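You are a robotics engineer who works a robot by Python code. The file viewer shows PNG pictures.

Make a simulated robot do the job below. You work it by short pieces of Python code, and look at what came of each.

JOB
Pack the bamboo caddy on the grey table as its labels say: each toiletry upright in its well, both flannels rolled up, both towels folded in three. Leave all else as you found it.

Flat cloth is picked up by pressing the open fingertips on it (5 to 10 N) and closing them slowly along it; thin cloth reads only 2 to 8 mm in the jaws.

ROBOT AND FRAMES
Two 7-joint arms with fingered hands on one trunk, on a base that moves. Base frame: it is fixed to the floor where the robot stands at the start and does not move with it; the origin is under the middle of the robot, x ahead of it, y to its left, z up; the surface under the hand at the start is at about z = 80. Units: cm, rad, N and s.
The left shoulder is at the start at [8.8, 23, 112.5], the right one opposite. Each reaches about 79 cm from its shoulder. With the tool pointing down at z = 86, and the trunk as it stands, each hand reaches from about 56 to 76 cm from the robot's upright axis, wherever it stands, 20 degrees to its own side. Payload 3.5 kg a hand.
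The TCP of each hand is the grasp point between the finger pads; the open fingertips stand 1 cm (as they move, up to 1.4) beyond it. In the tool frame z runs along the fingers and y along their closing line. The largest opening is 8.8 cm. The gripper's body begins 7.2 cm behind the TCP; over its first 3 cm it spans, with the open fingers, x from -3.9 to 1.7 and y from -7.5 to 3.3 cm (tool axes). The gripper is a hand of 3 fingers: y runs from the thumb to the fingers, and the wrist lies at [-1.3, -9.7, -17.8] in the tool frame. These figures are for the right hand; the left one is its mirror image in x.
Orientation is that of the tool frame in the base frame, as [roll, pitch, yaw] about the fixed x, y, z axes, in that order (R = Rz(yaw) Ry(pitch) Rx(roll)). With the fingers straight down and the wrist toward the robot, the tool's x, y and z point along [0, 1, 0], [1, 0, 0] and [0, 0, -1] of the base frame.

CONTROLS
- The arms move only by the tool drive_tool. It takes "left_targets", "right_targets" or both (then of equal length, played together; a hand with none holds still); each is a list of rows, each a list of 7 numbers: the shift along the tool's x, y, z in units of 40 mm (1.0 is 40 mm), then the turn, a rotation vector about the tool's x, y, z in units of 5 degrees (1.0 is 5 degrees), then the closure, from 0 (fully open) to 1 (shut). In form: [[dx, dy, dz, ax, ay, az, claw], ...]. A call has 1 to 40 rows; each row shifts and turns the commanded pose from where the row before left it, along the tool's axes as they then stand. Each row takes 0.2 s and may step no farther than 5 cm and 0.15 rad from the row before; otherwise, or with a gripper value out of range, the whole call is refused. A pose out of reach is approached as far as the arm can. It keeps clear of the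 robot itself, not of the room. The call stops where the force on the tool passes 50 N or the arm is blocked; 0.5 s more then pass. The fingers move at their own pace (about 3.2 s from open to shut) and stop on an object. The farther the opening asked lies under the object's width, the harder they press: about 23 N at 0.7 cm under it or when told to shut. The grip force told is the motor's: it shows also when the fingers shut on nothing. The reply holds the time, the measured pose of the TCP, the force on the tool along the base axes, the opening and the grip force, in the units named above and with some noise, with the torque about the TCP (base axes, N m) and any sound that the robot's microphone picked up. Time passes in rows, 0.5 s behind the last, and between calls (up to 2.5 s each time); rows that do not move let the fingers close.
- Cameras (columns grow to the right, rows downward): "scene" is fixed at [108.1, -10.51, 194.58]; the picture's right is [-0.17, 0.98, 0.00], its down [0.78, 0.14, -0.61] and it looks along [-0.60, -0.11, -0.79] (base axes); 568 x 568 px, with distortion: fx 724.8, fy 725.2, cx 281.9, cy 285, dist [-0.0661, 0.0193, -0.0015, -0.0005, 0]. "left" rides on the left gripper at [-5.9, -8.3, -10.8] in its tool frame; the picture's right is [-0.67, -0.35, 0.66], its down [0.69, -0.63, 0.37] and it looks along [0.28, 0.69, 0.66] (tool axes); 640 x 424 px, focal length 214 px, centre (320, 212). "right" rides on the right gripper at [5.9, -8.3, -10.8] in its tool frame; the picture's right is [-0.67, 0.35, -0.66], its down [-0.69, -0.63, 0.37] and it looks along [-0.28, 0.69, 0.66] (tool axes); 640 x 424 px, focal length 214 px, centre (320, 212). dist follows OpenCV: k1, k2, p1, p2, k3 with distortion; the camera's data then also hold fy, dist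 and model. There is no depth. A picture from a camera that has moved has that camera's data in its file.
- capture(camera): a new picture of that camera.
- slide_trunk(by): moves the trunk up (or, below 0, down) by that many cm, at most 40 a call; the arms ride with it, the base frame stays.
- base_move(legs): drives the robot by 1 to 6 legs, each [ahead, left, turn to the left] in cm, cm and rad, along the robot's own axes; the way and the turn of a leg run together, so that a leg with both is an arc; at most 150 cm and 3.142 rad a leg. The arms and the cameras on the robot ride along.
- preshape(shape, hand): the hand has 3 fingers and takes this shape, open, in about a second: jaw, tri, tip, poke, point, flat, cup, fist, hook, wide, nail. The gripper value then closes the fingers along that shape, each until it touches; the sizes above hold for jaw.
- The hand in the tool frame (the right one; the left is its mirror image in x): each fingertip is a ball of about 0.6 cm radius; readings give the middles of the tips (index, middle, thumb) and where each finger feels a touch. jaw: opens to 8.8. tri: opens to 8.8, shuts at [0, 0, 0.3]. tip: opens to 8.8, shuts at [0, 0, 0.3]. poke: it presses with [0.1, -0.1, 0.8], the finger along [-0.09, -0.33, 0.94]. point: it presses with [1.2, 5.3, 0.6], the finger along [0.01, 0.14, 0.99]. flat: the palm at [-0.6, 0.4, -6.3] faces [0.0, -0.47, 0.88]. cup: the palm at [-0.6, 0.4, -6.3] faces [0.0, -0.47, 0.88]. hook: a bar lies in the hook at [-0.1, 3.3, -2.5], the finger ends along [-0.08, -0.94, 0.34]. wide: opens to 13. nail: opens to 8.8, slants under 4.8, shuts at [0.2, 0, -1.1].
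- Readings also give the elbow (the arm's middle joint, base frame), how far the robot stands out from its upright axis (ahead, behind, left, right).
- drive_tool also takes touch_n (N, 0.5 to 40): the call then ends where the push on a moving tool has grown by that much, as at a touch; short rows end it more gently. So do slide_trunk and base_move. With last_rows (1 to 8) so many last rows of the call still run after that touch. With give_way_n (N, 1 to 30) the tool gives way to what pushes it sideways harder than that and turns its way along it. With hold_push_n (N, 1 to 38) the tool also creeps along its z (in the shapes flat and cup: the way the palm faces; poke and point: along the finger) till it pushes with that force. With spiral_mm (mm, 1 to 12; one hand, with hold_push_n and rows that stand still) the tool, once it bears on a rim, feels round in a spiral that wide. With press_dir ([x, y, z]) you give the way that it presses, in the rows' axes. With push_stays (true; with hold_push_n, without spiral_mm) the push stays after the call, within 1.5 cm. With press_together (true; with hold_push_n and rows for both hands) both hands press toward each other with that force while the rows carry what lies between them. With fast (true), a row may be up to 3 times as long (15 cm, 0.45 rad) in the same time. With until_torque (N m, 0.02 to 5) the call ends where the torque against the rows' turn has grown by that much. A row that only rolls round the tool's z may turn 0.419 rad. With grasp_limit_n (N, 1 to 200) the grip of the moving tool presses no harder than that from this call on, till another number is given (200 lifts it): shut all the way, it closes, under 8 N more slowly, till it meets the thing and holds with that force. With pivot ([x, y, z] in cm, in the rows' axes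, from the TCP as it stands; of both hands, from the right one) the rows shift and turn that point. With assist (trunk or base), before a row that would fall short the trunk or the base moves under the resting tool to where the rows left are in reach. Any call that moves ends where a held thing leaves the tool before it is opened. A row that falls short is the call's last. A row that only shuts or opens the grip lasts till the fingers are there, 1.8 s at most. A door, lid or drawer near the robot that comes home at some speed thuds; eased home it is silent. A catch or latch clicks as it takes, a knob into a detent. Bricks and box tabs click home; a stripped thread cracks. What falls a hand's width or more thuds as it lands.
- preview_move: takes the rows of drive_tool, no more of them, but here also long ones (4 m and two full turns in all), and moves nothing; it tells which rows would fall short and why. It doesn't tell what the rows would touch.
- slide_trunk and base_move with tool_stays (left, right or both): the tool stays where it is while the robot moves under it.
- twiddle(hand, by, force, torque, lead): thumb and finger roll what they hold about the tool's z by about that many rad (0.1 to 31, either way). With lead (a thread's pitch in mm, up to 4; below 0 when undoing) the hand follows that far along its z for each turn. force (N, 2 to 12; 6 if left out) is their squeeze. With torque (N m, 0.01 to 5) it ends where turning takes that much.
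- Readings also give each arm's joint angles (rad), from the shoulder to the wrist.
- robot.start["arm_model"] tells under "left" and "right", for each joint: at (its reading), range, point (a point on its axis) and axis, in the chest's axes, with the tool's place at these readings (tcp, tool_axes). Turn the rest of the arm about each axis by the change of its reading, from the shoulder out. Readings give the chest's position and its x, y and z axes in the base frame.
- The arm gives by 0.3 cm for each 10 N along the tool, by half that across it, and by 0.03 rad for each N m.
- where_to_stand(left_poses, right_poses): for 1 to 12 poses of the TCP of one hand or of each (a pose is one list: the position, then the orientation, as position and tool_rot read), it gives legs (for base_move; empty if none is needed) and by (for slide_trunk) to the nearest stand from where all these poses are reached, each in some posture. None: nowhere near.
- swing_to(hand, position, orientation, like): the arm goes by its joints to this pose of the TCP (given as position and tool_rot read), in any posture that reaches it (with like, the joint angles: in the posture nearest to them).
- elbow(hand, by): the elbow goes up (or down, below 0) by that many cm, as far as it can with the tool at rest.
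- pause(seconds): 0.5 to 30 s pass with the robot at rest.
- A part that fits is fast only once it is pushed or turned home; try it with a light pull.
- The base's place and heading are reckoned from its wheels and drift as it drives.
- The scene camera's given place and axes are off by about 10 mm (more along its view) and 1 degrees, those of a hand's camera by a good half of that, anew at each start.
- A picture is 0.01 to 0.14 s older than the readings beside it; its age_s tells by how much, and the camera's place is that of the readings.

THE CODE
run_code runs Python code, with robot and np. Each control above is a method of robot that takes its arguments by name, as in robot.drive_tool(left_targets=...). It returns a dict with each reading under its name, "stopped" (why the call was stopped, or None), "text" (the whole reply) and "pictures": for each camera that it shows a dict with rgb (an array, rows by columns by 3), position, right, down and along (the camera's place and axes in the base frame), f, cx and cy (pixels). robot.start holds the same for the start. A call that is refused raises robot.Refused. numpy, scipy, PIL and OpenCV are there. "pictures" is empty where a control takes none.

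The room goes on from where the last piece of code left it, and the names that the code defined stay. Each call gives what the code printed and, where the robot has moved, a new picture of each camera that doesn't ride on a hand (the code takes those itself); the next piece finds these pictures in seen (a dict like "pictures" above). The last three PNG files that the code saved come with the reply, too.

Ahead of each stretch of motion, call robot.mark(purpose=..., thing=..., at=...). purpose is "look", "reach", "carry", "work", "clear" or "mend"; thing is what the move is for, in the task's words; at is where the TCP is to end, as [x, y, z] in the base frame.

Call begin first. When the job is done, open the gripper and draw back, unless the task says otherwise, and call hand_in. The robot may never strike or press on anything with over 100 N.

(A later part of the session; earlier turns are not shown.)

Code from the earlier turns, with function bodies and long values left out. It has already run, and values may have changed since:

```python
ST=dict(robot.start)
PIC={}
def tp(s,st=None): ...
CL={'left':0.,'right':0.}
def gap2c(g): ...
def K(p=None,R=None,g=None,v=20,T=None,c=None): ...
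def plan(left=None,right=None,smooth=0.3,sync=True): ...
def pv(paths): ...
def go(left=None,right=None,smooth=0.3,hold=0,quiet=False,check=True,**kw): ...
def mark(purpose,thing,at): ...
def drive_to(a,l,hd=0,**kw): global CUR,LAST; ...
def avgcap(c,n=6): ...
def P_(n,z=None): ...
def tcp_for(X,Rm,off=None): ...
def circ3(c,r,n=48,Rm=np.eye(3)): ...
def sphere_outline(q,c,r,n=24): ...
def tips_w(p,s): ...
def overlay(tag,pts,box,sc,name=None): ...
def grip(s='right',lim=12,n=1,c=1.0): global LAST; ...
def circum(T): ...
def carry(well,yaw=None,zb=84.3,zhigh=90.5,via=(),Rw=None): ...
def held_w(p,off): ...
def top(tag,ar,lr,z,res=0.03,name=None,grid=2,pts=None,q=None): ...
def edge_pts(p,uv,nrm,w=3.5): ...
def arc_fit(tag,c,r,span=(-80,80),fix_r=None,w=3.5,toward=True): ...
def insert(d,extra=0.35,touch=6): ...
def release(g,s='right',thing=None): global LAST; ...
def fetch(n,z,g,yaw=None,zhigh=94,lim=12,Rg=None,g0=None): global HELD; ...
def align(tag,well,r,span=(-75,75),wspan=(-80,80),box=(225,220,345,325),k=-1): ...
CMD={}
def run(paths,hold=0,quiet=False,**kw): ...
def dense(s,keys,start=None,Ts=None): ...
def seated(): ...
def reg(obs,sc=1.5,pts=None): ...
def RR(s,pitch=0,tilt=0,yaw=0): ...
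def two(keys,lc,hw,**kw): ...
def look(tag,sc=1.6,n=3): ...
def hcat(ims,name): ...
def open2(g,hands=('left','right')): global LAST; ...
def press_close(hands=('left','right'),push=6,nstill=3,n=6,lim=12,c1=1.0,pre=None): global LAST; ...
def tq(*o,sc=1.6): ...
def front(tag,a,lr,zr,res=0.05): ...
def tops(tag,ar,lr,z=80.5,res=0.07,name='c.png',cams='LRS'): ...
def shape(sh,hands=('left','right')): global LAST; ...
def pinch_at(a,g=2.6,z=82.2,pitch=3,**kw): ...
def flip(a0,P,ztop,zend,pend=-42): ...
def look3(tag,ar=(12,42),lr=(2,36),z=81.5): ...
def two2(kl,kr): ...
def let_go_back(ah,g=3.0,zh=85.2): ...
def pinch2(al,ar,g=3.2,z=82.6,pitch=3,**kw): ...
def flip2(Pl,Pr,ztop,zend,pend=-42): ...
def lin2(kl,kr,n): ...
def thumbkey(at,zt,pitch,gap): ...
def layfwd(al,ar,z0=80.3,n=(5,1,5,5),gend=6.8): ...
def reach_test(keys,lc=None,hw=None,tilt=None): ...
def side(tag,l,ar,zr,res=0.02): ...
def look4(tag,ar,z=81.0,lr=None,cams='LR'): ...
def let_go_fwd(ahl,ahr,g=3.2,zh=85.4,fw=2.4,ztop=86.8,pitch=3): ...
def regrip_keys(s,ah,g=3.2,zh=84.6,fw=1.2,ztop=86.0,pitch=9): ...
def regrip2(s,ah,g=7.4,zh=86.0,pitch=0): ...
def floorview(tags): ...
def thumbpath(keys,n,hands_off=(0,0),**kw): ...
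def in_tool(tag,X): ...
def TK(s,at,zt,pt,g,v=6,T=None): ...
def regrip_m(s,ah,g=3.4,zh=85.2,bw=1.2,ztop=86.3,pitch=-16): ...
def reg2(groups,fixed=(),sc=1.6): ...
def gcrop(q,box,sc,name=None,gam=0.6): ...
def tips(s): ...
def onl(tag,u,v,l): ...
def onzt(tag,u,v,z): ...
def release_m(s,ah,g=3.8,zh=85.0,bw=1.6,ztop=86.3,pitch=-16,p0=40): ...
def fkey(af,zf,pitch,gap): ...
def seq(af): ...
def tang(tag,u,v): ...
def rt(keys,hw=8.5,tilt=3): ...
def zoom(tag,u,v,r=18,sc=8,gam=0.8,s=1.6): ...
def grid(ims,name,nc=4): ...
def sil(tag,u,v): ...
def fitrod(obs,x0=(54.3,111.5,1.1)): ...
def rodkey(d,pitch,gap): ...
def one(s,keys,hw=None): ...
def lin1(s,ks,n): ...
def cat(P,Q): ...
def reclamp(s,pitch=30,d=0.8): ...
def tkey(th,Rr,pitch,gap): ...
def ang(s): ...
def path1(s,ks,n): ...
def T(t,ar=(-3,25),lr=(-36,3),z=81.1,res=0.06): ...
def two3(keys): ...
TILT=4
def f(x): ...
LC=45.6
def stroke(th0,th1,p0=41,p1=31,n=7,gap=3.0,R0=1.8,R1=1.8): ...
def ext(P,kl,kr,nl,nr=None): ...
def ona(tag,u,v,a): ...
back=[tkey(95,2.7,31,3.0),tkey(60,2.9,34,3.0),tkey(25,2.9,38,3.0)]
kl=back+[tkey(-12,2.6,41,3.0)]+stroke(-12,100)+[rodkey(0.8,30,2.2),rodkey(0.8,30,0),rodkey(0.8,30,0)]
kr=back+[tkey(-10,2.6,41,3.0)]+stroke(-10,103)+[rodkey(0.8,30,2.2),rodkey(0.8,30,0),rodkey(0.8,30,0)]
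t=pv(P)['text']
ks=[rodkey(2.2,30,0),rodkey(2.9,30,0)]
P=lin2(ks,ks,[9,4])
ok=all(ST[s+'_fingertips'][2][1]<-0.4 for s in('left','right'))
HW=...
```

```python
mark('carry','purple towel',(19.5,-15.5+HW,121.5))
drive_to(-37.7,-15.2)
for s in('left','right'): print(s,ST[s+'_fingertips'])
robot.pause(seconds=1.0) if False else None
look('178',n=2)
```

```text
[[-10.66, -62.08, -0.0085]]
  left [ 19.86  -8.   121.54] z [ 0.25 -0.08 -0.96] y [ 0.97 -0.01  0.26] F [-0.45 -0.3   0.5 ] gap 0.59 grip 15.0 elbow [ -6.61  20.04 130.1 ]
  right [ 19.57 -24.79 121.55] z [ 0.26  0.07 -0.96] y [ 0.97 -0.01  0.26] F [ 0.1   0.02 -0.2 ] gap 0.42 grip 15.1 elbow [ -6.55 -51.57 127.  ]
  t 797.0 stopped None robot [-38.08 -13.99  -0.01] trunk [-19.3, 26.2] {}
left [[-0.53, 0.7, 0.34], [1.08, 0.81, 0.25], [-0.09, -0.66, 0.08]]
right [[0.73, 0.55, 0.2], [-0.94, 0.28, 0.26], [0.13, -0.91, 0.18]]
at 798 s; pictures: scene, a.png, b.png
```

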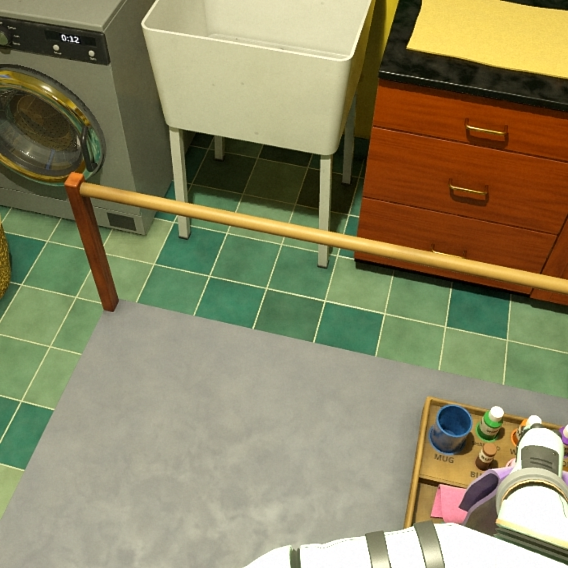

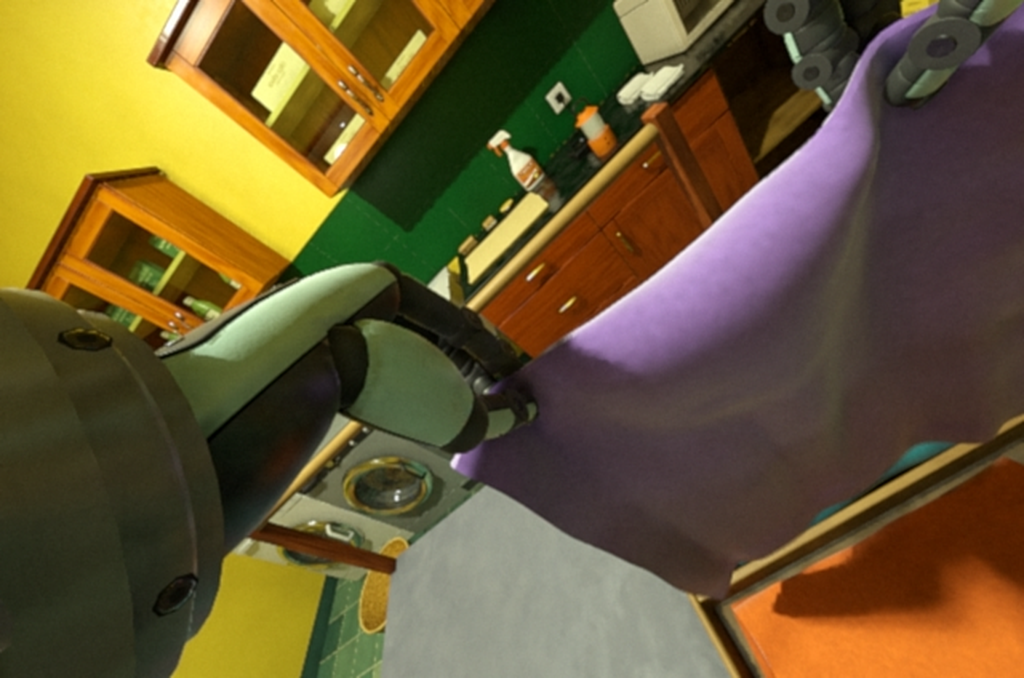

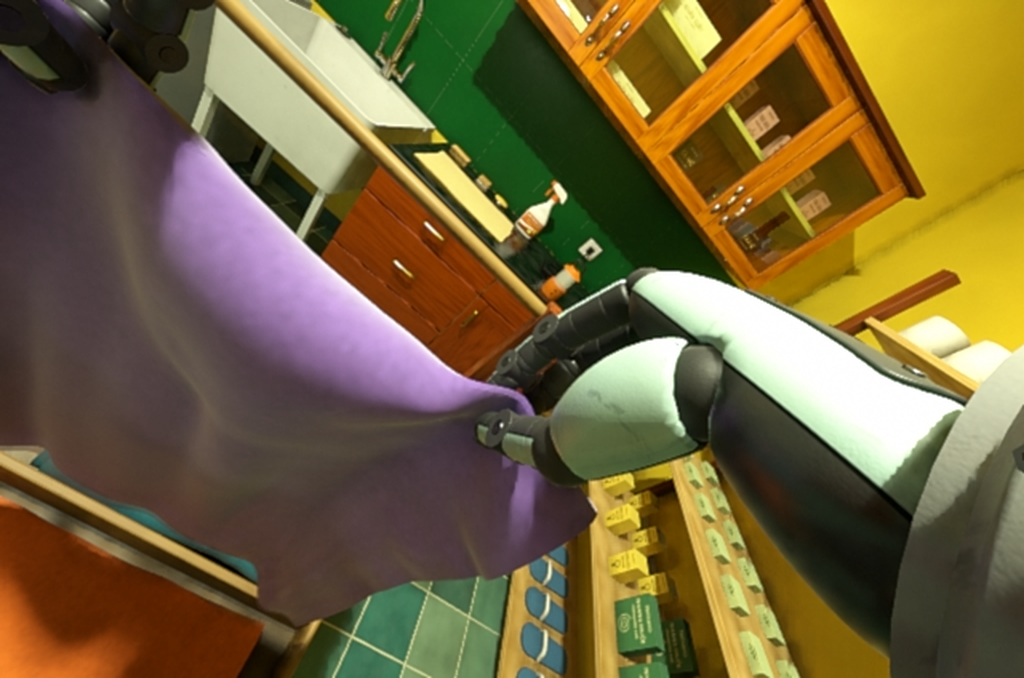

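```python
look('179',n=3)
def T(t,ar=(8,26),lr=(-36,3),z=83.8,res=0.06): return top(t,ar,lr,z,res,None,5)
grid([T('L169'),T('R169'),T('L165'),T('R165'),T('L179'),T('R179')],'a.png',2)
grid([zoom('L179',657,112,20,8),zoom('R179',553,305,20,8),zoom('L179',710,610,20,8),zoom('R179',298,622,20,8)],'b.png')
```

```text
at 799 s; pictures: a.png, b.png
```

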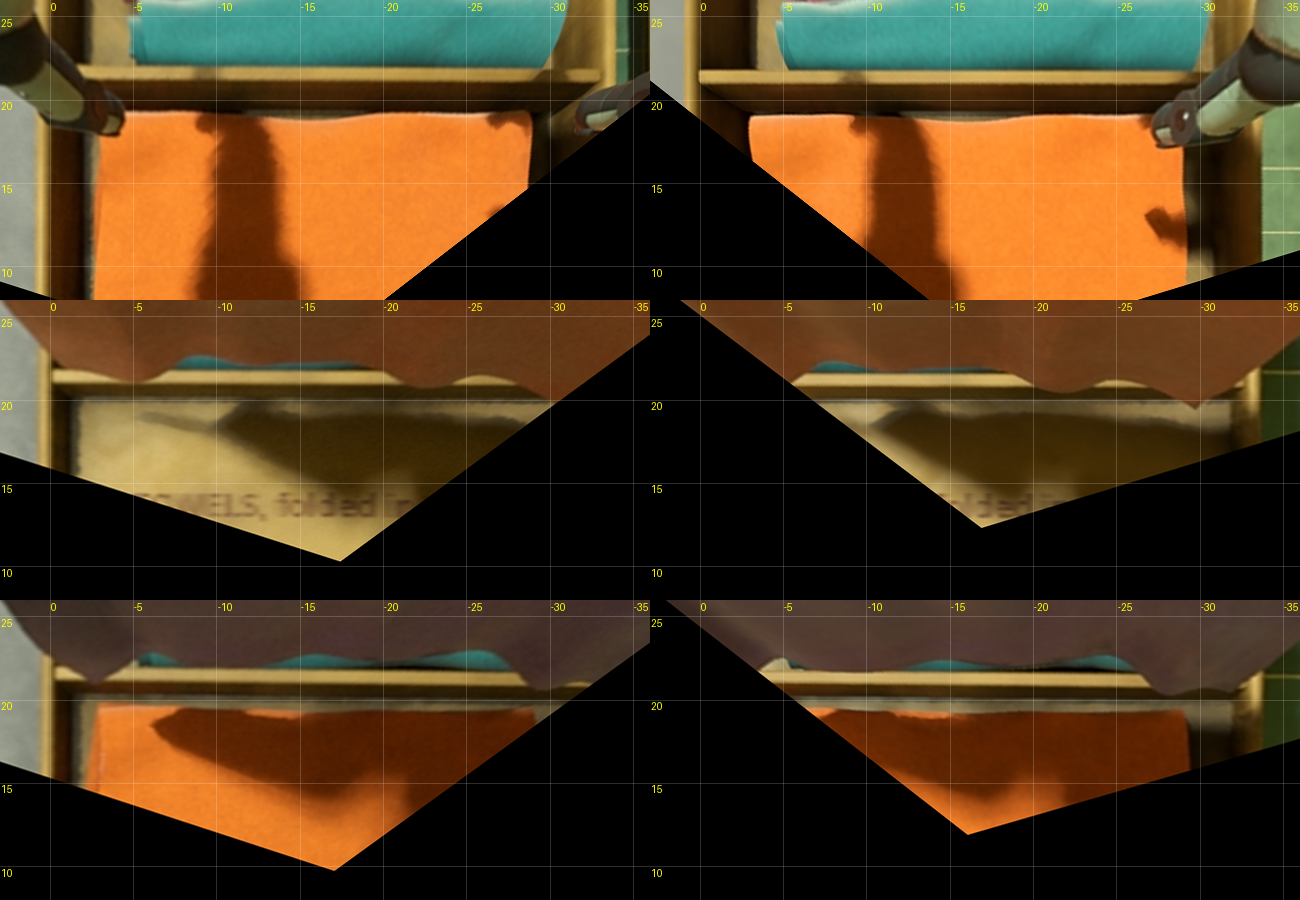

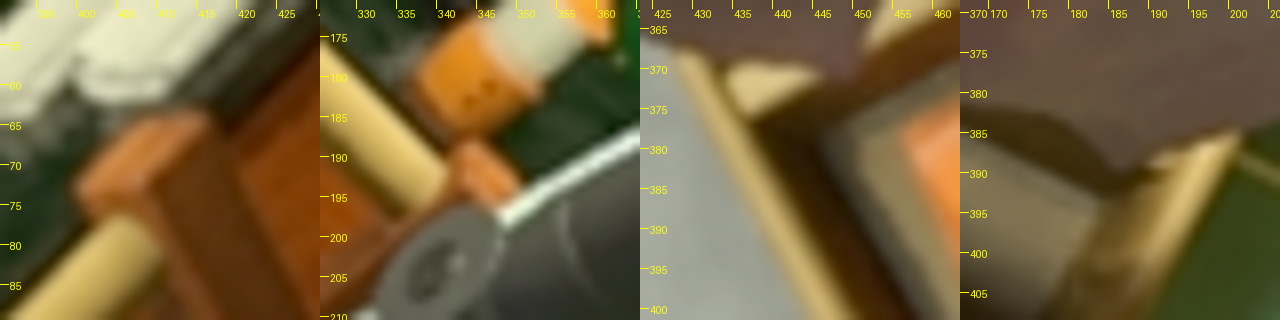

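```python
LC=-16.1
first=[(18.9,116.6,12,8,LC),(18.5,114.4,10,6,LC),(15.6,113.1,9,7,LC),(12.5,110.0,7,8,LC)]
rest=[(8.0,105.4,0,9,LC),(2.9,100.7,-6,9,LC),(3.2,99.4,-6,5,LC),(4.6,98.4,-6,6,LC),(8.2,96.1,-8,8,LC),(11.0,93.7,-13,8,LC),(15.0,89.9,-21,8,LC),(17.6,86.9,-27,6,LC)]
print(reach_test([k[:3] for k in first+rest],LC,HW,TILT)[:300])
mark('carry','purple towel',(17.6,LC+HW,86.9))
go(**two3(first),smooth=0.3)
look('180',n=3);gcrop(PIC['S180'],(390,520,568,568),6,'c.png',0.8)
```

```text
every row is in reach
left fingertips at the last pose, as now bent (base frame): [[74.7, 18.4, 86.3], [74.4, 17.0, 86.2], [75.8, 17.8, 87.1]]
right fingertips at the last pose, as now bent (base frame): [[78.0, 33.7, 86.5], [78.6, 35.2, 86.4], [79.5, 34.0, 87.1]]
  left [ 12.48  -7.68 109.93] z [ 0.12 -0.07 -0.99] y [ 0.99 -0.    0.12] F [0.33 0.89 0.8 ] gap 0.06 grip 14.9 elbow [ -6.67  22.78 128.  ]
  right [ 12.49 -24.45 109.94] z [ 0.12  0.07 -0.99] y [0.99 0.   0.12] F [0.75 1.79 1.3 ] gap 0.39 grip 15.0 elbow [ -7.13 -54.65 124.3 ]
  t 802.3 stopped None robot [-38.07 -13.99  -0.01] trunk [-19.3, 26.2] {}
at 803 s; pictures: scene, a.png, b.png, c.png
```

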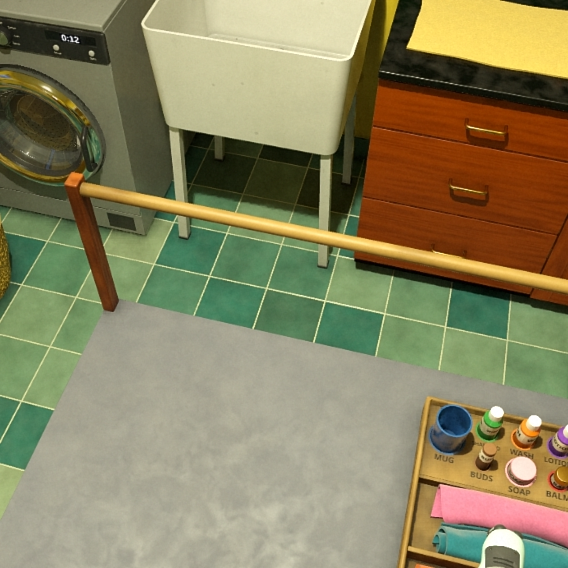

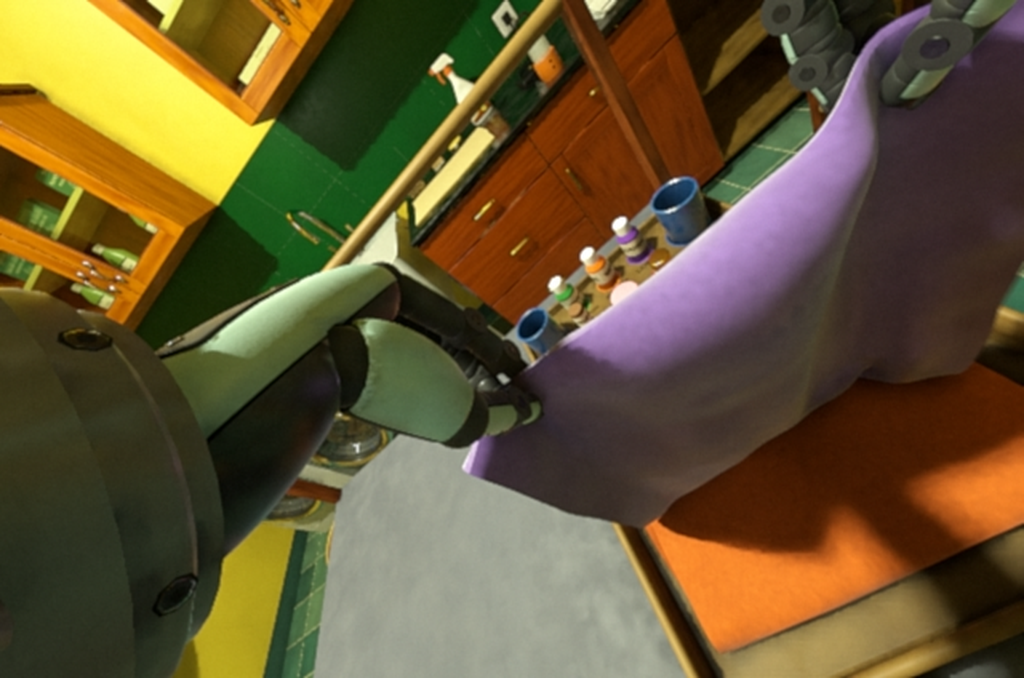

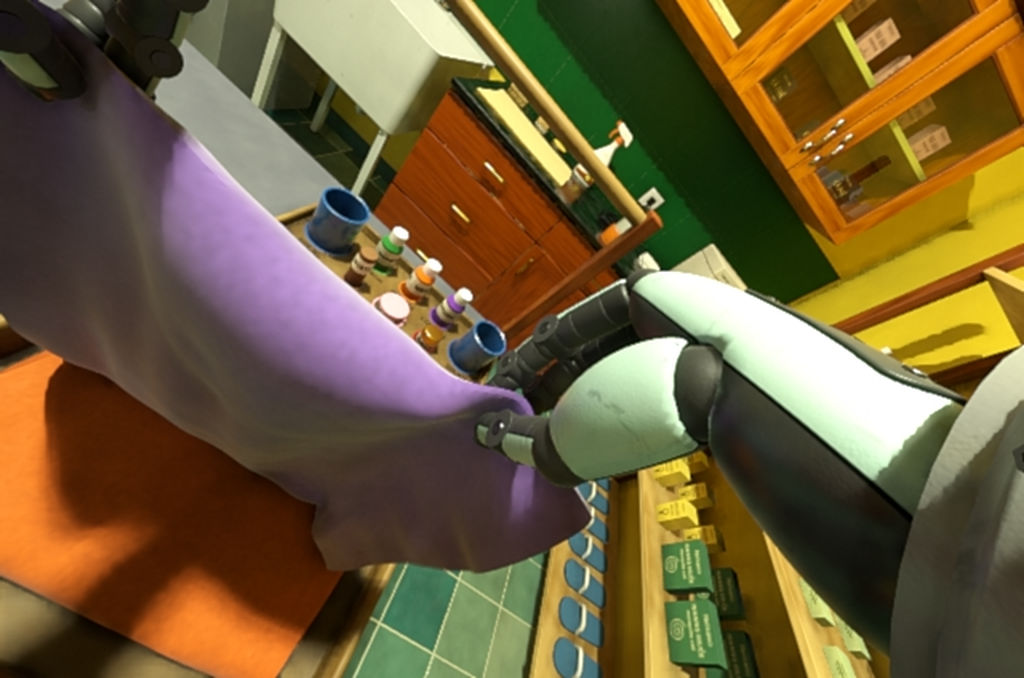

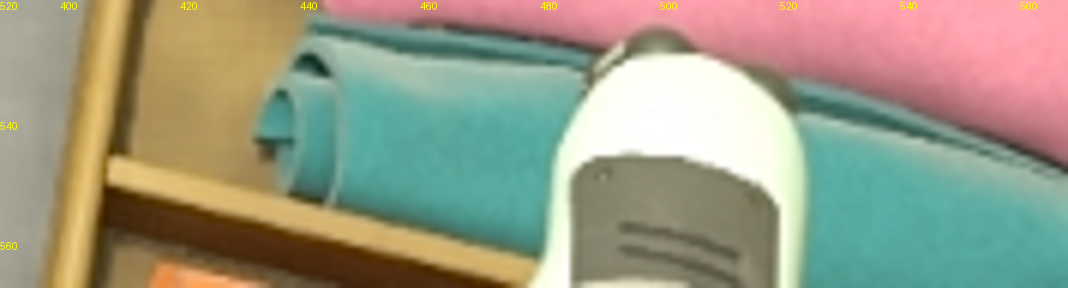

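```python
for s in('left','right'): print(s,ST[s+'_fingertips'])
look('181',n=3)
hcat([zoom('R179',80,50,30,6,0.45),zoom('R181',80,50,30,6,0.45),zoom('L179',510,390,30,6,0.45),zoom('L181',510,390,30,6,0.45)],'a.png')
hcat([zoom('L181',920,340,64,5.5,0.5),zoom('R181',350,530,50,7.04,0.5)],'b.png')
tops('181',(0,26),(-35,2),83.0,res=0.06,cams='LR')
print(tq(('L181',975,364),('R181',330,570)),tq(('L181',860,378),('R181',316,506)))
```

```text
left [[-0.71, 0.63, 0.41], [0.87, 0.71, 0.43], [-0.27, -0.82, 0.3]]
right [[0.62, 0.49, 0.15], [-0.94, 0.28, 0.26], [0.13, -0.91, 0.18]]
(array([ 10.02, -27.49,  87.71]), [0.02, 0.02]) (array([ 14.27, -24.45,  83.36]), [0.0, 0.0])
at 803 s; pictures: a.png, b.png, c.png
```

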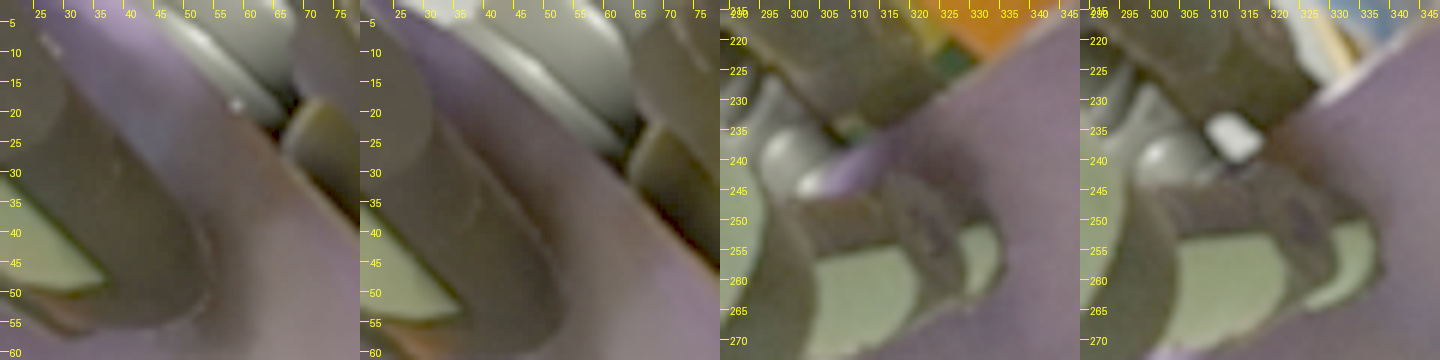

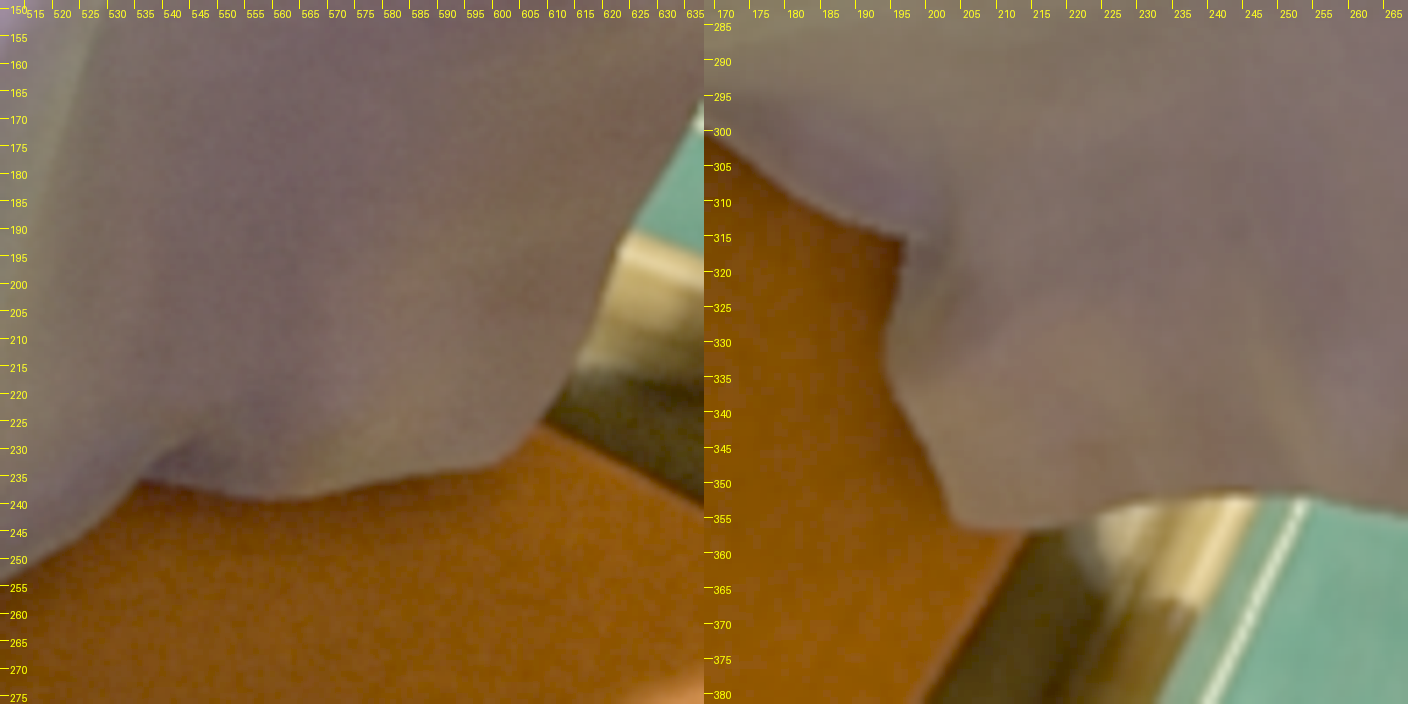

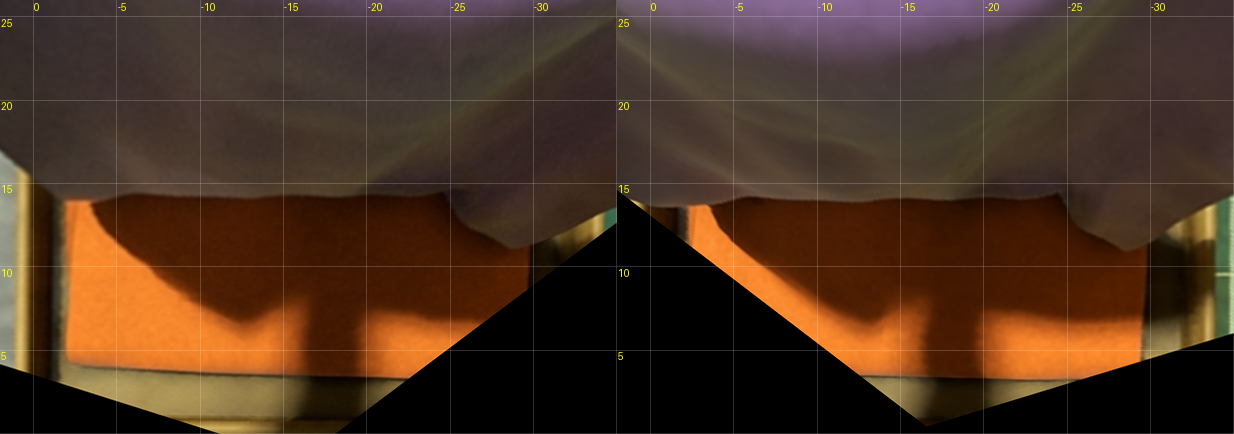

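```python
mark('work','purple towel',(17.6,LC+HW,86.9))
go(**two3(rest),smooth=0.3)
for s in('left','right'): print(s,tips(s),ST[s+'_fingertips'])
look('182',n=3);tops('182',(-2,26),(-35,2),84.0,res=0.06,cams='LRS')
```

```text
left [17.58 -7.66 86.93] z [-0.45 -0.07 -0.89] y [ 0.89 -0.   -0.46] F [-1.34  0.54  2.  ] gap 0.06 grip 15.3 elbow [  0.06  17.45 114.2 ]
  right [ 17.53 -24.57  86.91] z [-0.45  0.07 -0.89] y [ 0.89  0.   -0.46] F [-0.95  0.62  1.9 ] gap 0.39 grip 14.6 elbow [ -1.34 -49.15 111.7 ]
  t 808.1 stopped None robot [-38.07 -13.99  -0.01] trunk [-19.3, 26.2] {}
left [[17.9  -8.42 86.52]
 [17.91 -6.75 86.25]
 [16.71 -7.89 87.05]] [[-0.74, 0.47, 0.27], [0.94, 0.6, 0.39], [-0.21, -0.83, 0.3]]
right [[ 17.83 -23.81  86.66]
 [ 17.74 -25.46  86.58]
 [ 16.64 -24.43  87.17]] [[0.75, 0.38, 0.14], [-0.9, 0.33, 0.14], [0.13, -0.91, 0.18]]
at 808 s; pictures: scene, a.png, b.png, c.png
```

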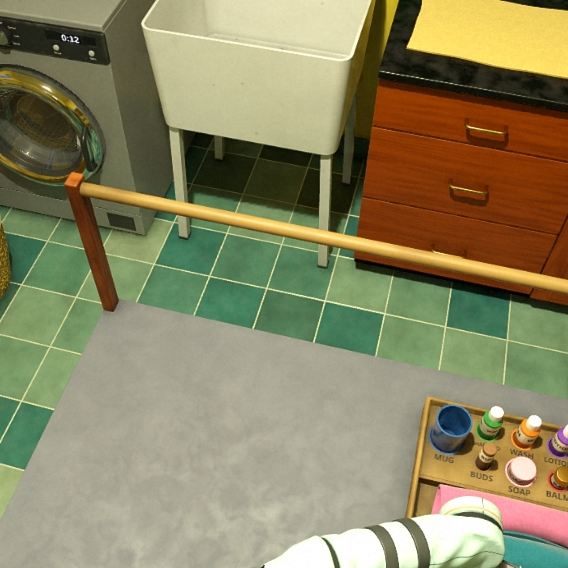

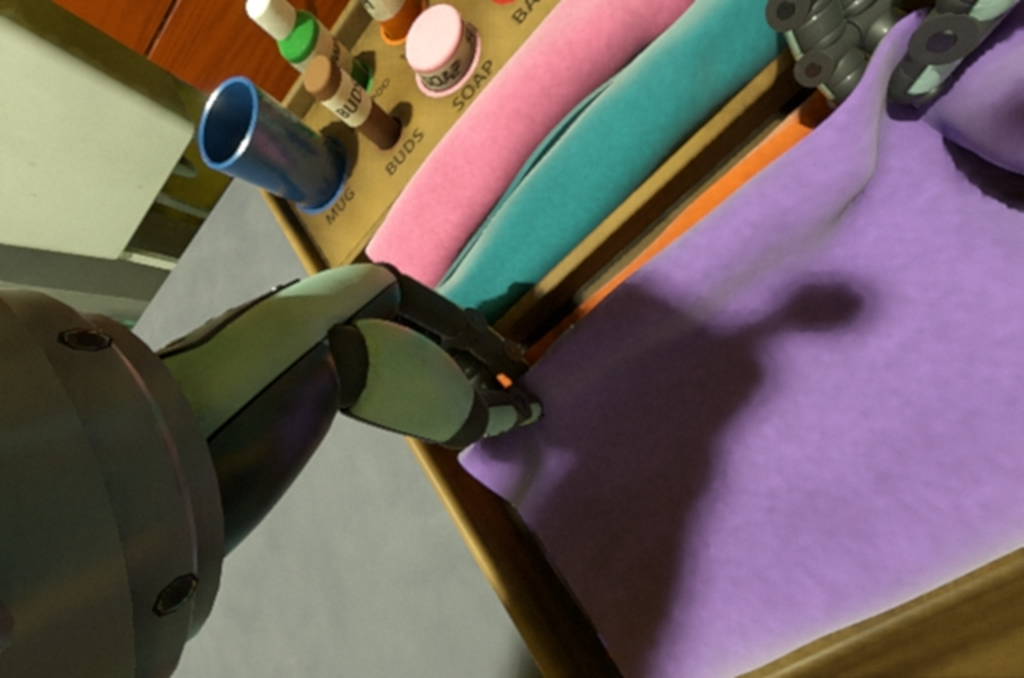

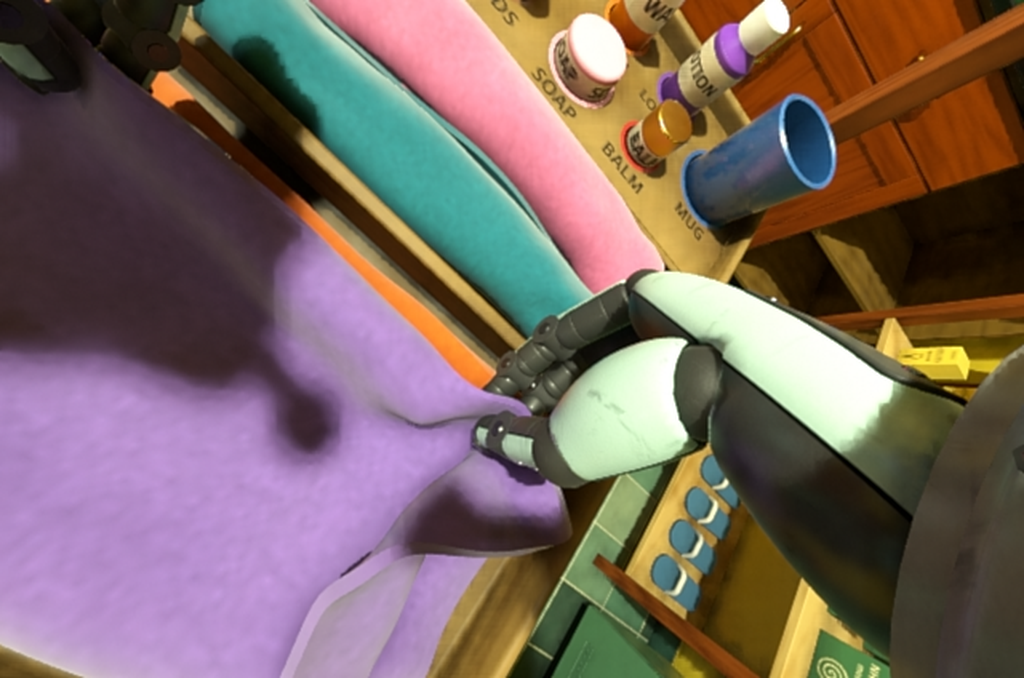

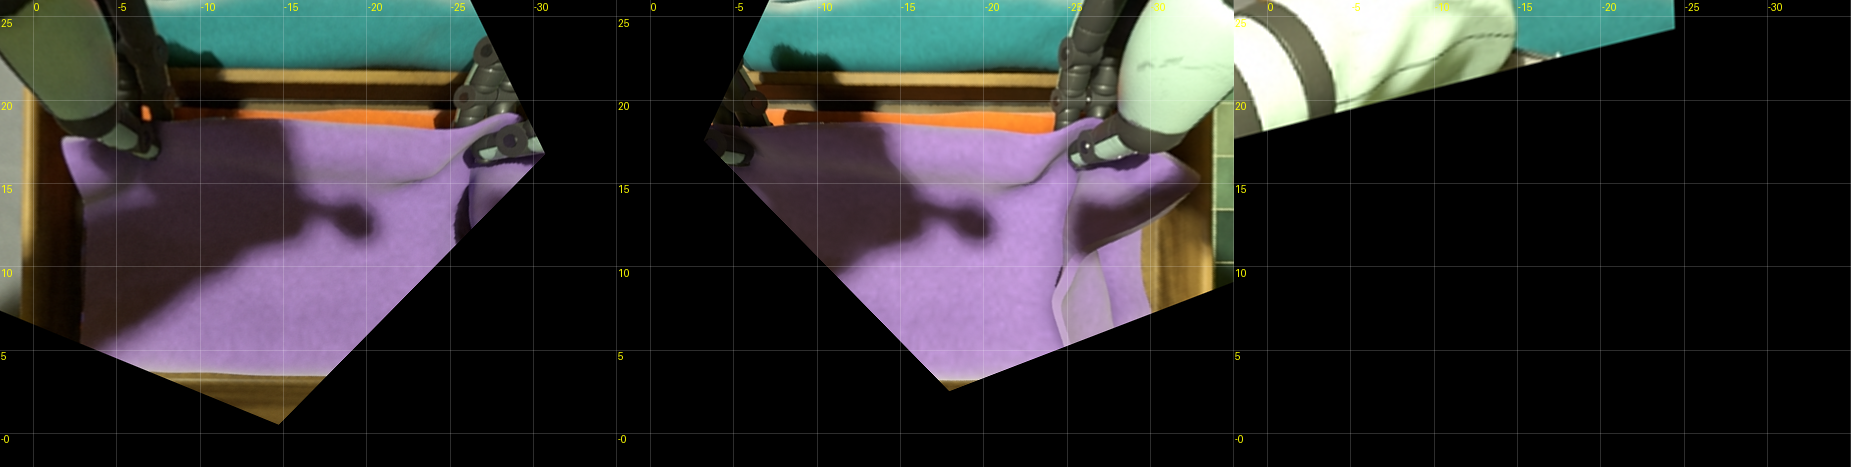

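```python
look('183',n=6)
gcrop(PIC['R183'],(150,220,400,424),4.5,'a.png',0.7)
gcrop(PIC['L183'],(500,0,640,170),6,'b.png',0.7)
for u,v in[(355,335),(330,345),(300,346),(262,346),(240,350),(215,365),(200,385),(185,415),(262,350),(245,395),(232,420),(300,352),(275,410)]:
    print((u,v),[np.round(onzt('R183',u,v,z)[:2],1) for z in(83.5,85,87)])
```

```text
(355, 335) [array([ 15.2, -33.3]), array([ 15.3, -32. ]), array([ 15.3, -30.3])]
(330, 345) [array([ 13.5, -31.6]), array([ 13.6, -30.5]), array([ 13.9, -29. ])]
(300, 346) [array([ 12.2, -29.3]), array([ 12.5, -28.4]), array([ 12.9, -27.2])]
(262, 346) [array([ 10.8, -26.8]), array([ 11.2, -26.1]), array([ 11.8, -25.2])]
(240, 350) [array([  9.9, -25.6]), array([ 10.4, -25. ]), array([ 11.1, -24.3])]
(215, 365) [array([  8.4, -24.8]), array([  9.1, -24.3]), array([  9.9, -23.6])]
(200, 385) [array([  7.1, -24.8]), array([  7.9, -24.3]), array([  8.9, -23.7])]
(185, 415) [array([  5.5, -25.2]), array([  6.4, -24.7]), array([  7.6, -24. ])]
(262, 350) [array([ 10.6, -26.9]), array([ 11. , -26.2]), array([ 11.6, -25.3])]
(245, 395) [array([  7.8, -27.8]), array([  8.5, -27.1]), array([  9.4, -26. ])]
(232, 420) [array([  6.3, -28.1]), array([  7.1, -27.3]), array([  8.2, -26.2])]
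(300, 352) [array([ 11.8, -29.6]), array([ 12.2, -28.7]), array([ 12.6, -27.5])]
(275, 410) [array([  7.9, -30.5]), array([  8.6, -29.5]), array([  9.5, -28.1])]
at 808 s; pictures: a.png, b.png
```

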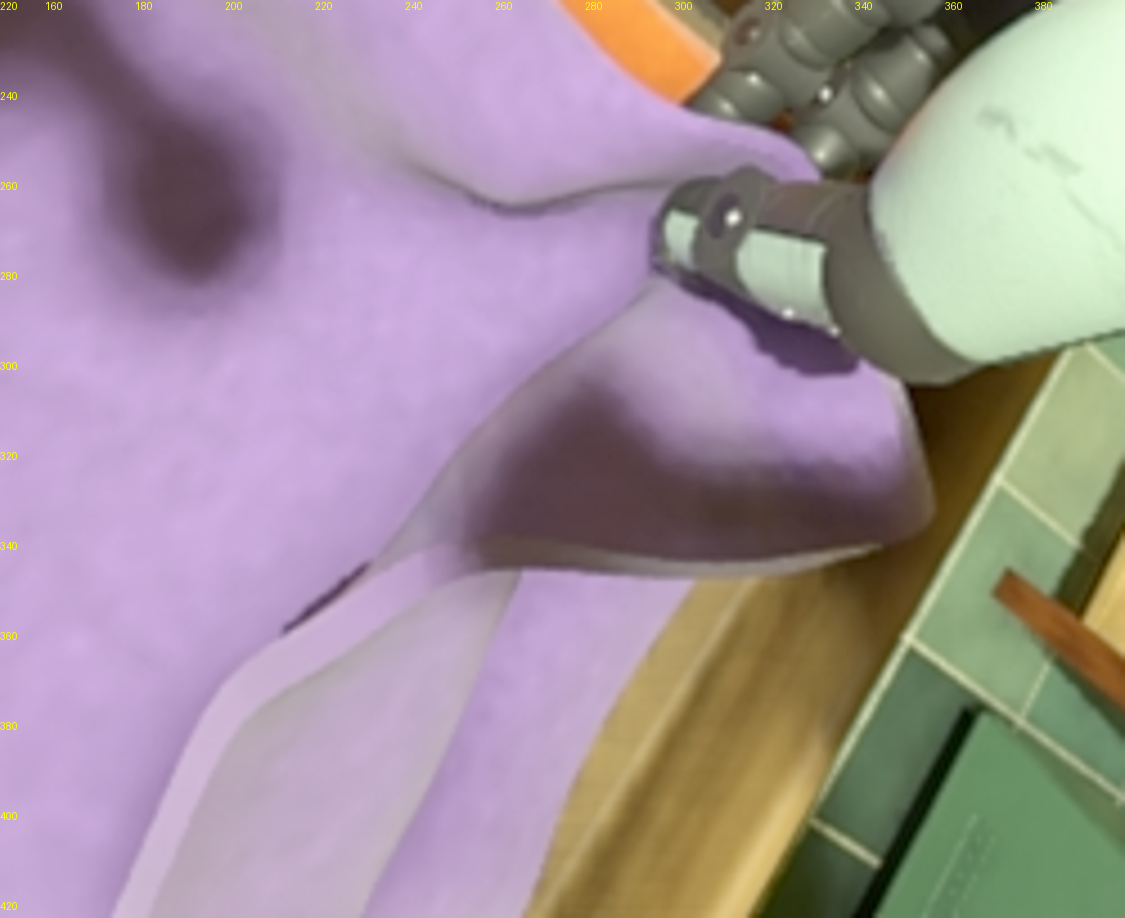

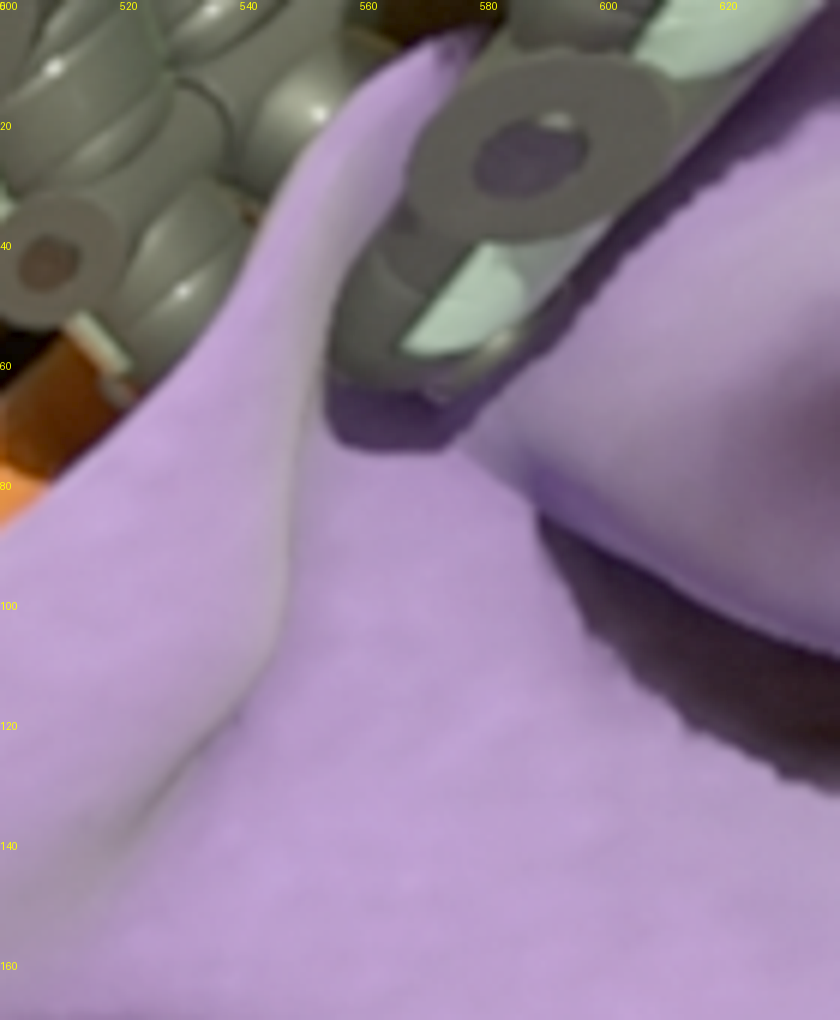

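```python
mark('work','purple towel',(18.0,LC-HW-0.2,86.3))
go(left=[K([17.8,LC+HW,86.4],RR('left',-30,TILT,8),g=0,T=1.4)],right=[K([18.1,LC-HW-0.15,86.3],RR('right',-32,TILT+6,28),g=0,T=1.4)],smooth=0.3)
for s in('left','right'): print(s,tips(s),ST[s+'_fingertips'])
look('184',n=3);tops('184',(-2,26),(-35,2),84.0,res=0.06,cams='LRS')
```

```text
left [17.79 -7.71 86.4 ] z [-0.5  -0.07 -0.86] y [ 0.86 -0.13 -0.49] F [0.21 0.45 1.2 ] gap 0.06 grip 14.9 elbow [  0.    17.74 112.6 ]
  right [ 18.13 -24.64  86.32] z [-0.52  0.17 -0.83] y [ 0.79  0.46 -0.4 ] F [-2.13  1.39  3.  ] gap 0.36 grip 14.5 elbow [ -2.77 -51.08 106.9 ]
  t 810.5 stopped None robot [-38.07 -13.99  -0.01] trunk [-19.3, 26.2] {}
left [[18.   -8.52 86.03]
 [18.18 -6.88 85.65]
 [16.95 -7.9  86.57]] [[-0.74, 0.47, 0.27], [0.94, 0.6, 0.39], [-0.27, -0.78, 0.28]]
right [[ 18.21 -23.82  86.26]
 [ 18.6  -25.24  85.73]
 [ 17.28 -24.88  86.64]] [[0.66, 0.47, 0.15], [-0.9, 0.33, 0.14], [0.18, -0.91, 0.14]]
at 810 s; pictures: scene, a.png, b.png, c.png
```

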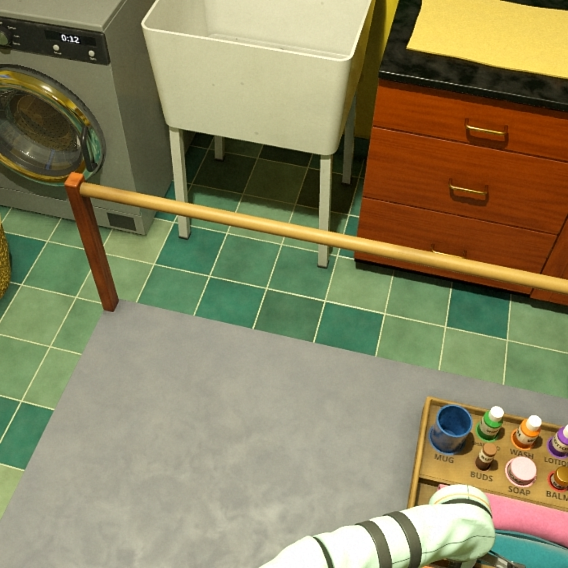

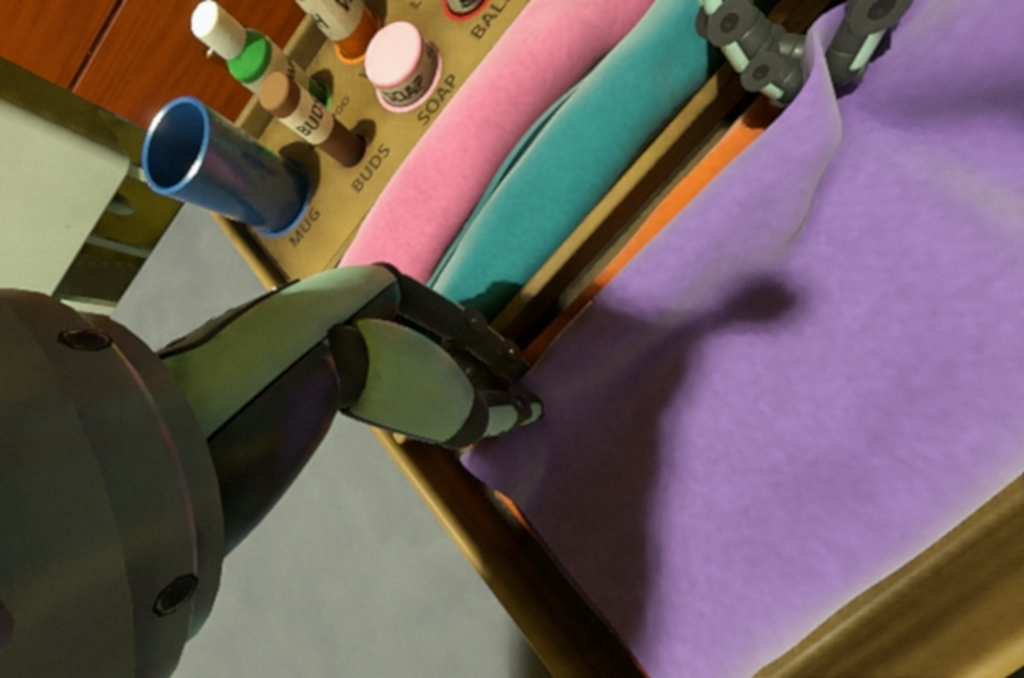

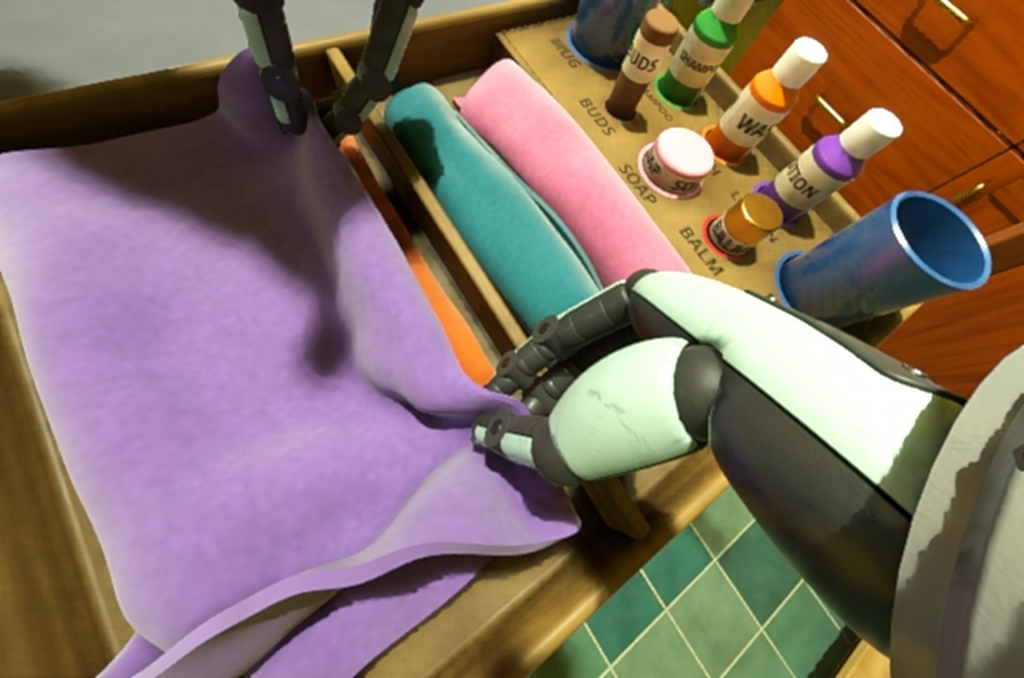

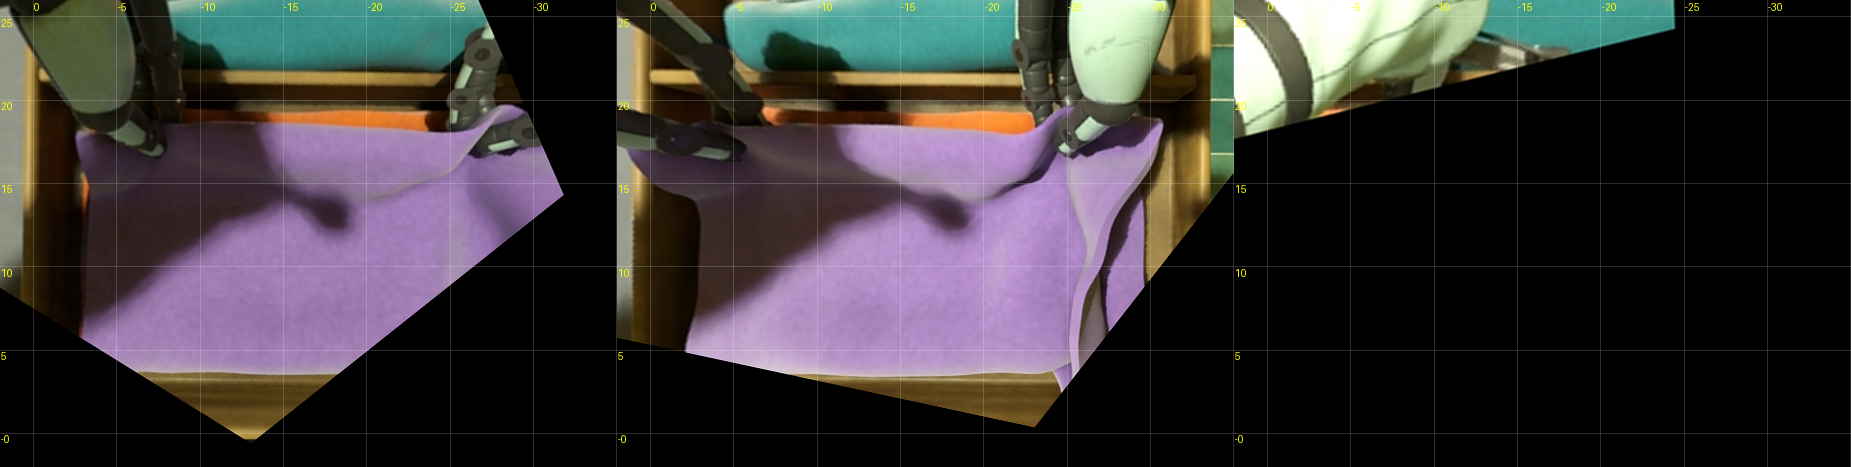

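```python
mark('clear','purple towel',(10,LC-HW,95))
P={}
for s,sg in(('left',1),('right',-1)):
    p,Rm=tp(s);y=Rm[:,1];c=CL[s];path=[(p,Rm,c)]
    for i in range(1,6): path.append((p-y*0.95*i/5+[0,0,0.04*i],Rm,c+(gap2c(2.4)-c)*i/5))
    p1=path[-1][0]
    for d,g in(([0.4,0,0.25],2.7),([0.8,0,0.5],3.0),([1.5,0,1.0],3.2),([2.2,0,1.7],3.4)): path.append((p1+d,Rm,gap2c(g)))
    P[s]=path
sv=dict(CMD);cl=dict(CL)
for s in P: CMD[s]=P[s][-1][:2];CL[s]=P[s][-1][2]
Q=plan(**two([(18.5,91.5,-24,3.4,10),(10,95,-12,3.4,14)],LC,HW,tilt=TILT),smooth=0.3)
CMD.clear();CMD.update(sv);CL.update(cl)
print([np.round(Q[s][0][0]-P[s][-1][0],2) for s in P])
P={s:P[s]+Q[s][1:] for s in P};t=pv(P)['text'];print(len(P['left']),t[:100])
if t.startswith('every') and all(np.linalg.norm(Q[s][0][0]-P[s][9][0])<0.01 for s in P):
    run(P,hold=1)
    look('185',n=3);tops('185',(-2,26),(-35,2),84.5,res=0.06,cams='LRS')
```

```text
[array([0., 0., 0.]), array([0., 0., 0.])]
19 every row is in reach
left fingertips at the last pose, as now bent (base frame): [[82.3, 17.0, 94.6
  left [10.03 -7.59 94.97] z [-0.2  -0.07 -0.98] y [ 0.98 -0.   -0.2 ] F [ 0.6 -0.9  0.7] gap 3.33 grip 0.1 elbow [ -3.06  22.11 121.2 ]
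  right [  9.92 -24.44  95.02] z [-0.21  0.07 -0.98] y [ 0.98  0.   -0.21] F [0.23 0.86 1.2 ] gap 3.39 grip 0.1 elbow [ -4.65 -54.34 117.9 ]
  t 814.7 stopped None robot [-38.07 -13.99  -0.01] trunk [-19.3, 26.2] {}
at 815 s; pictures: scene, a.png, b.png, c.png
```

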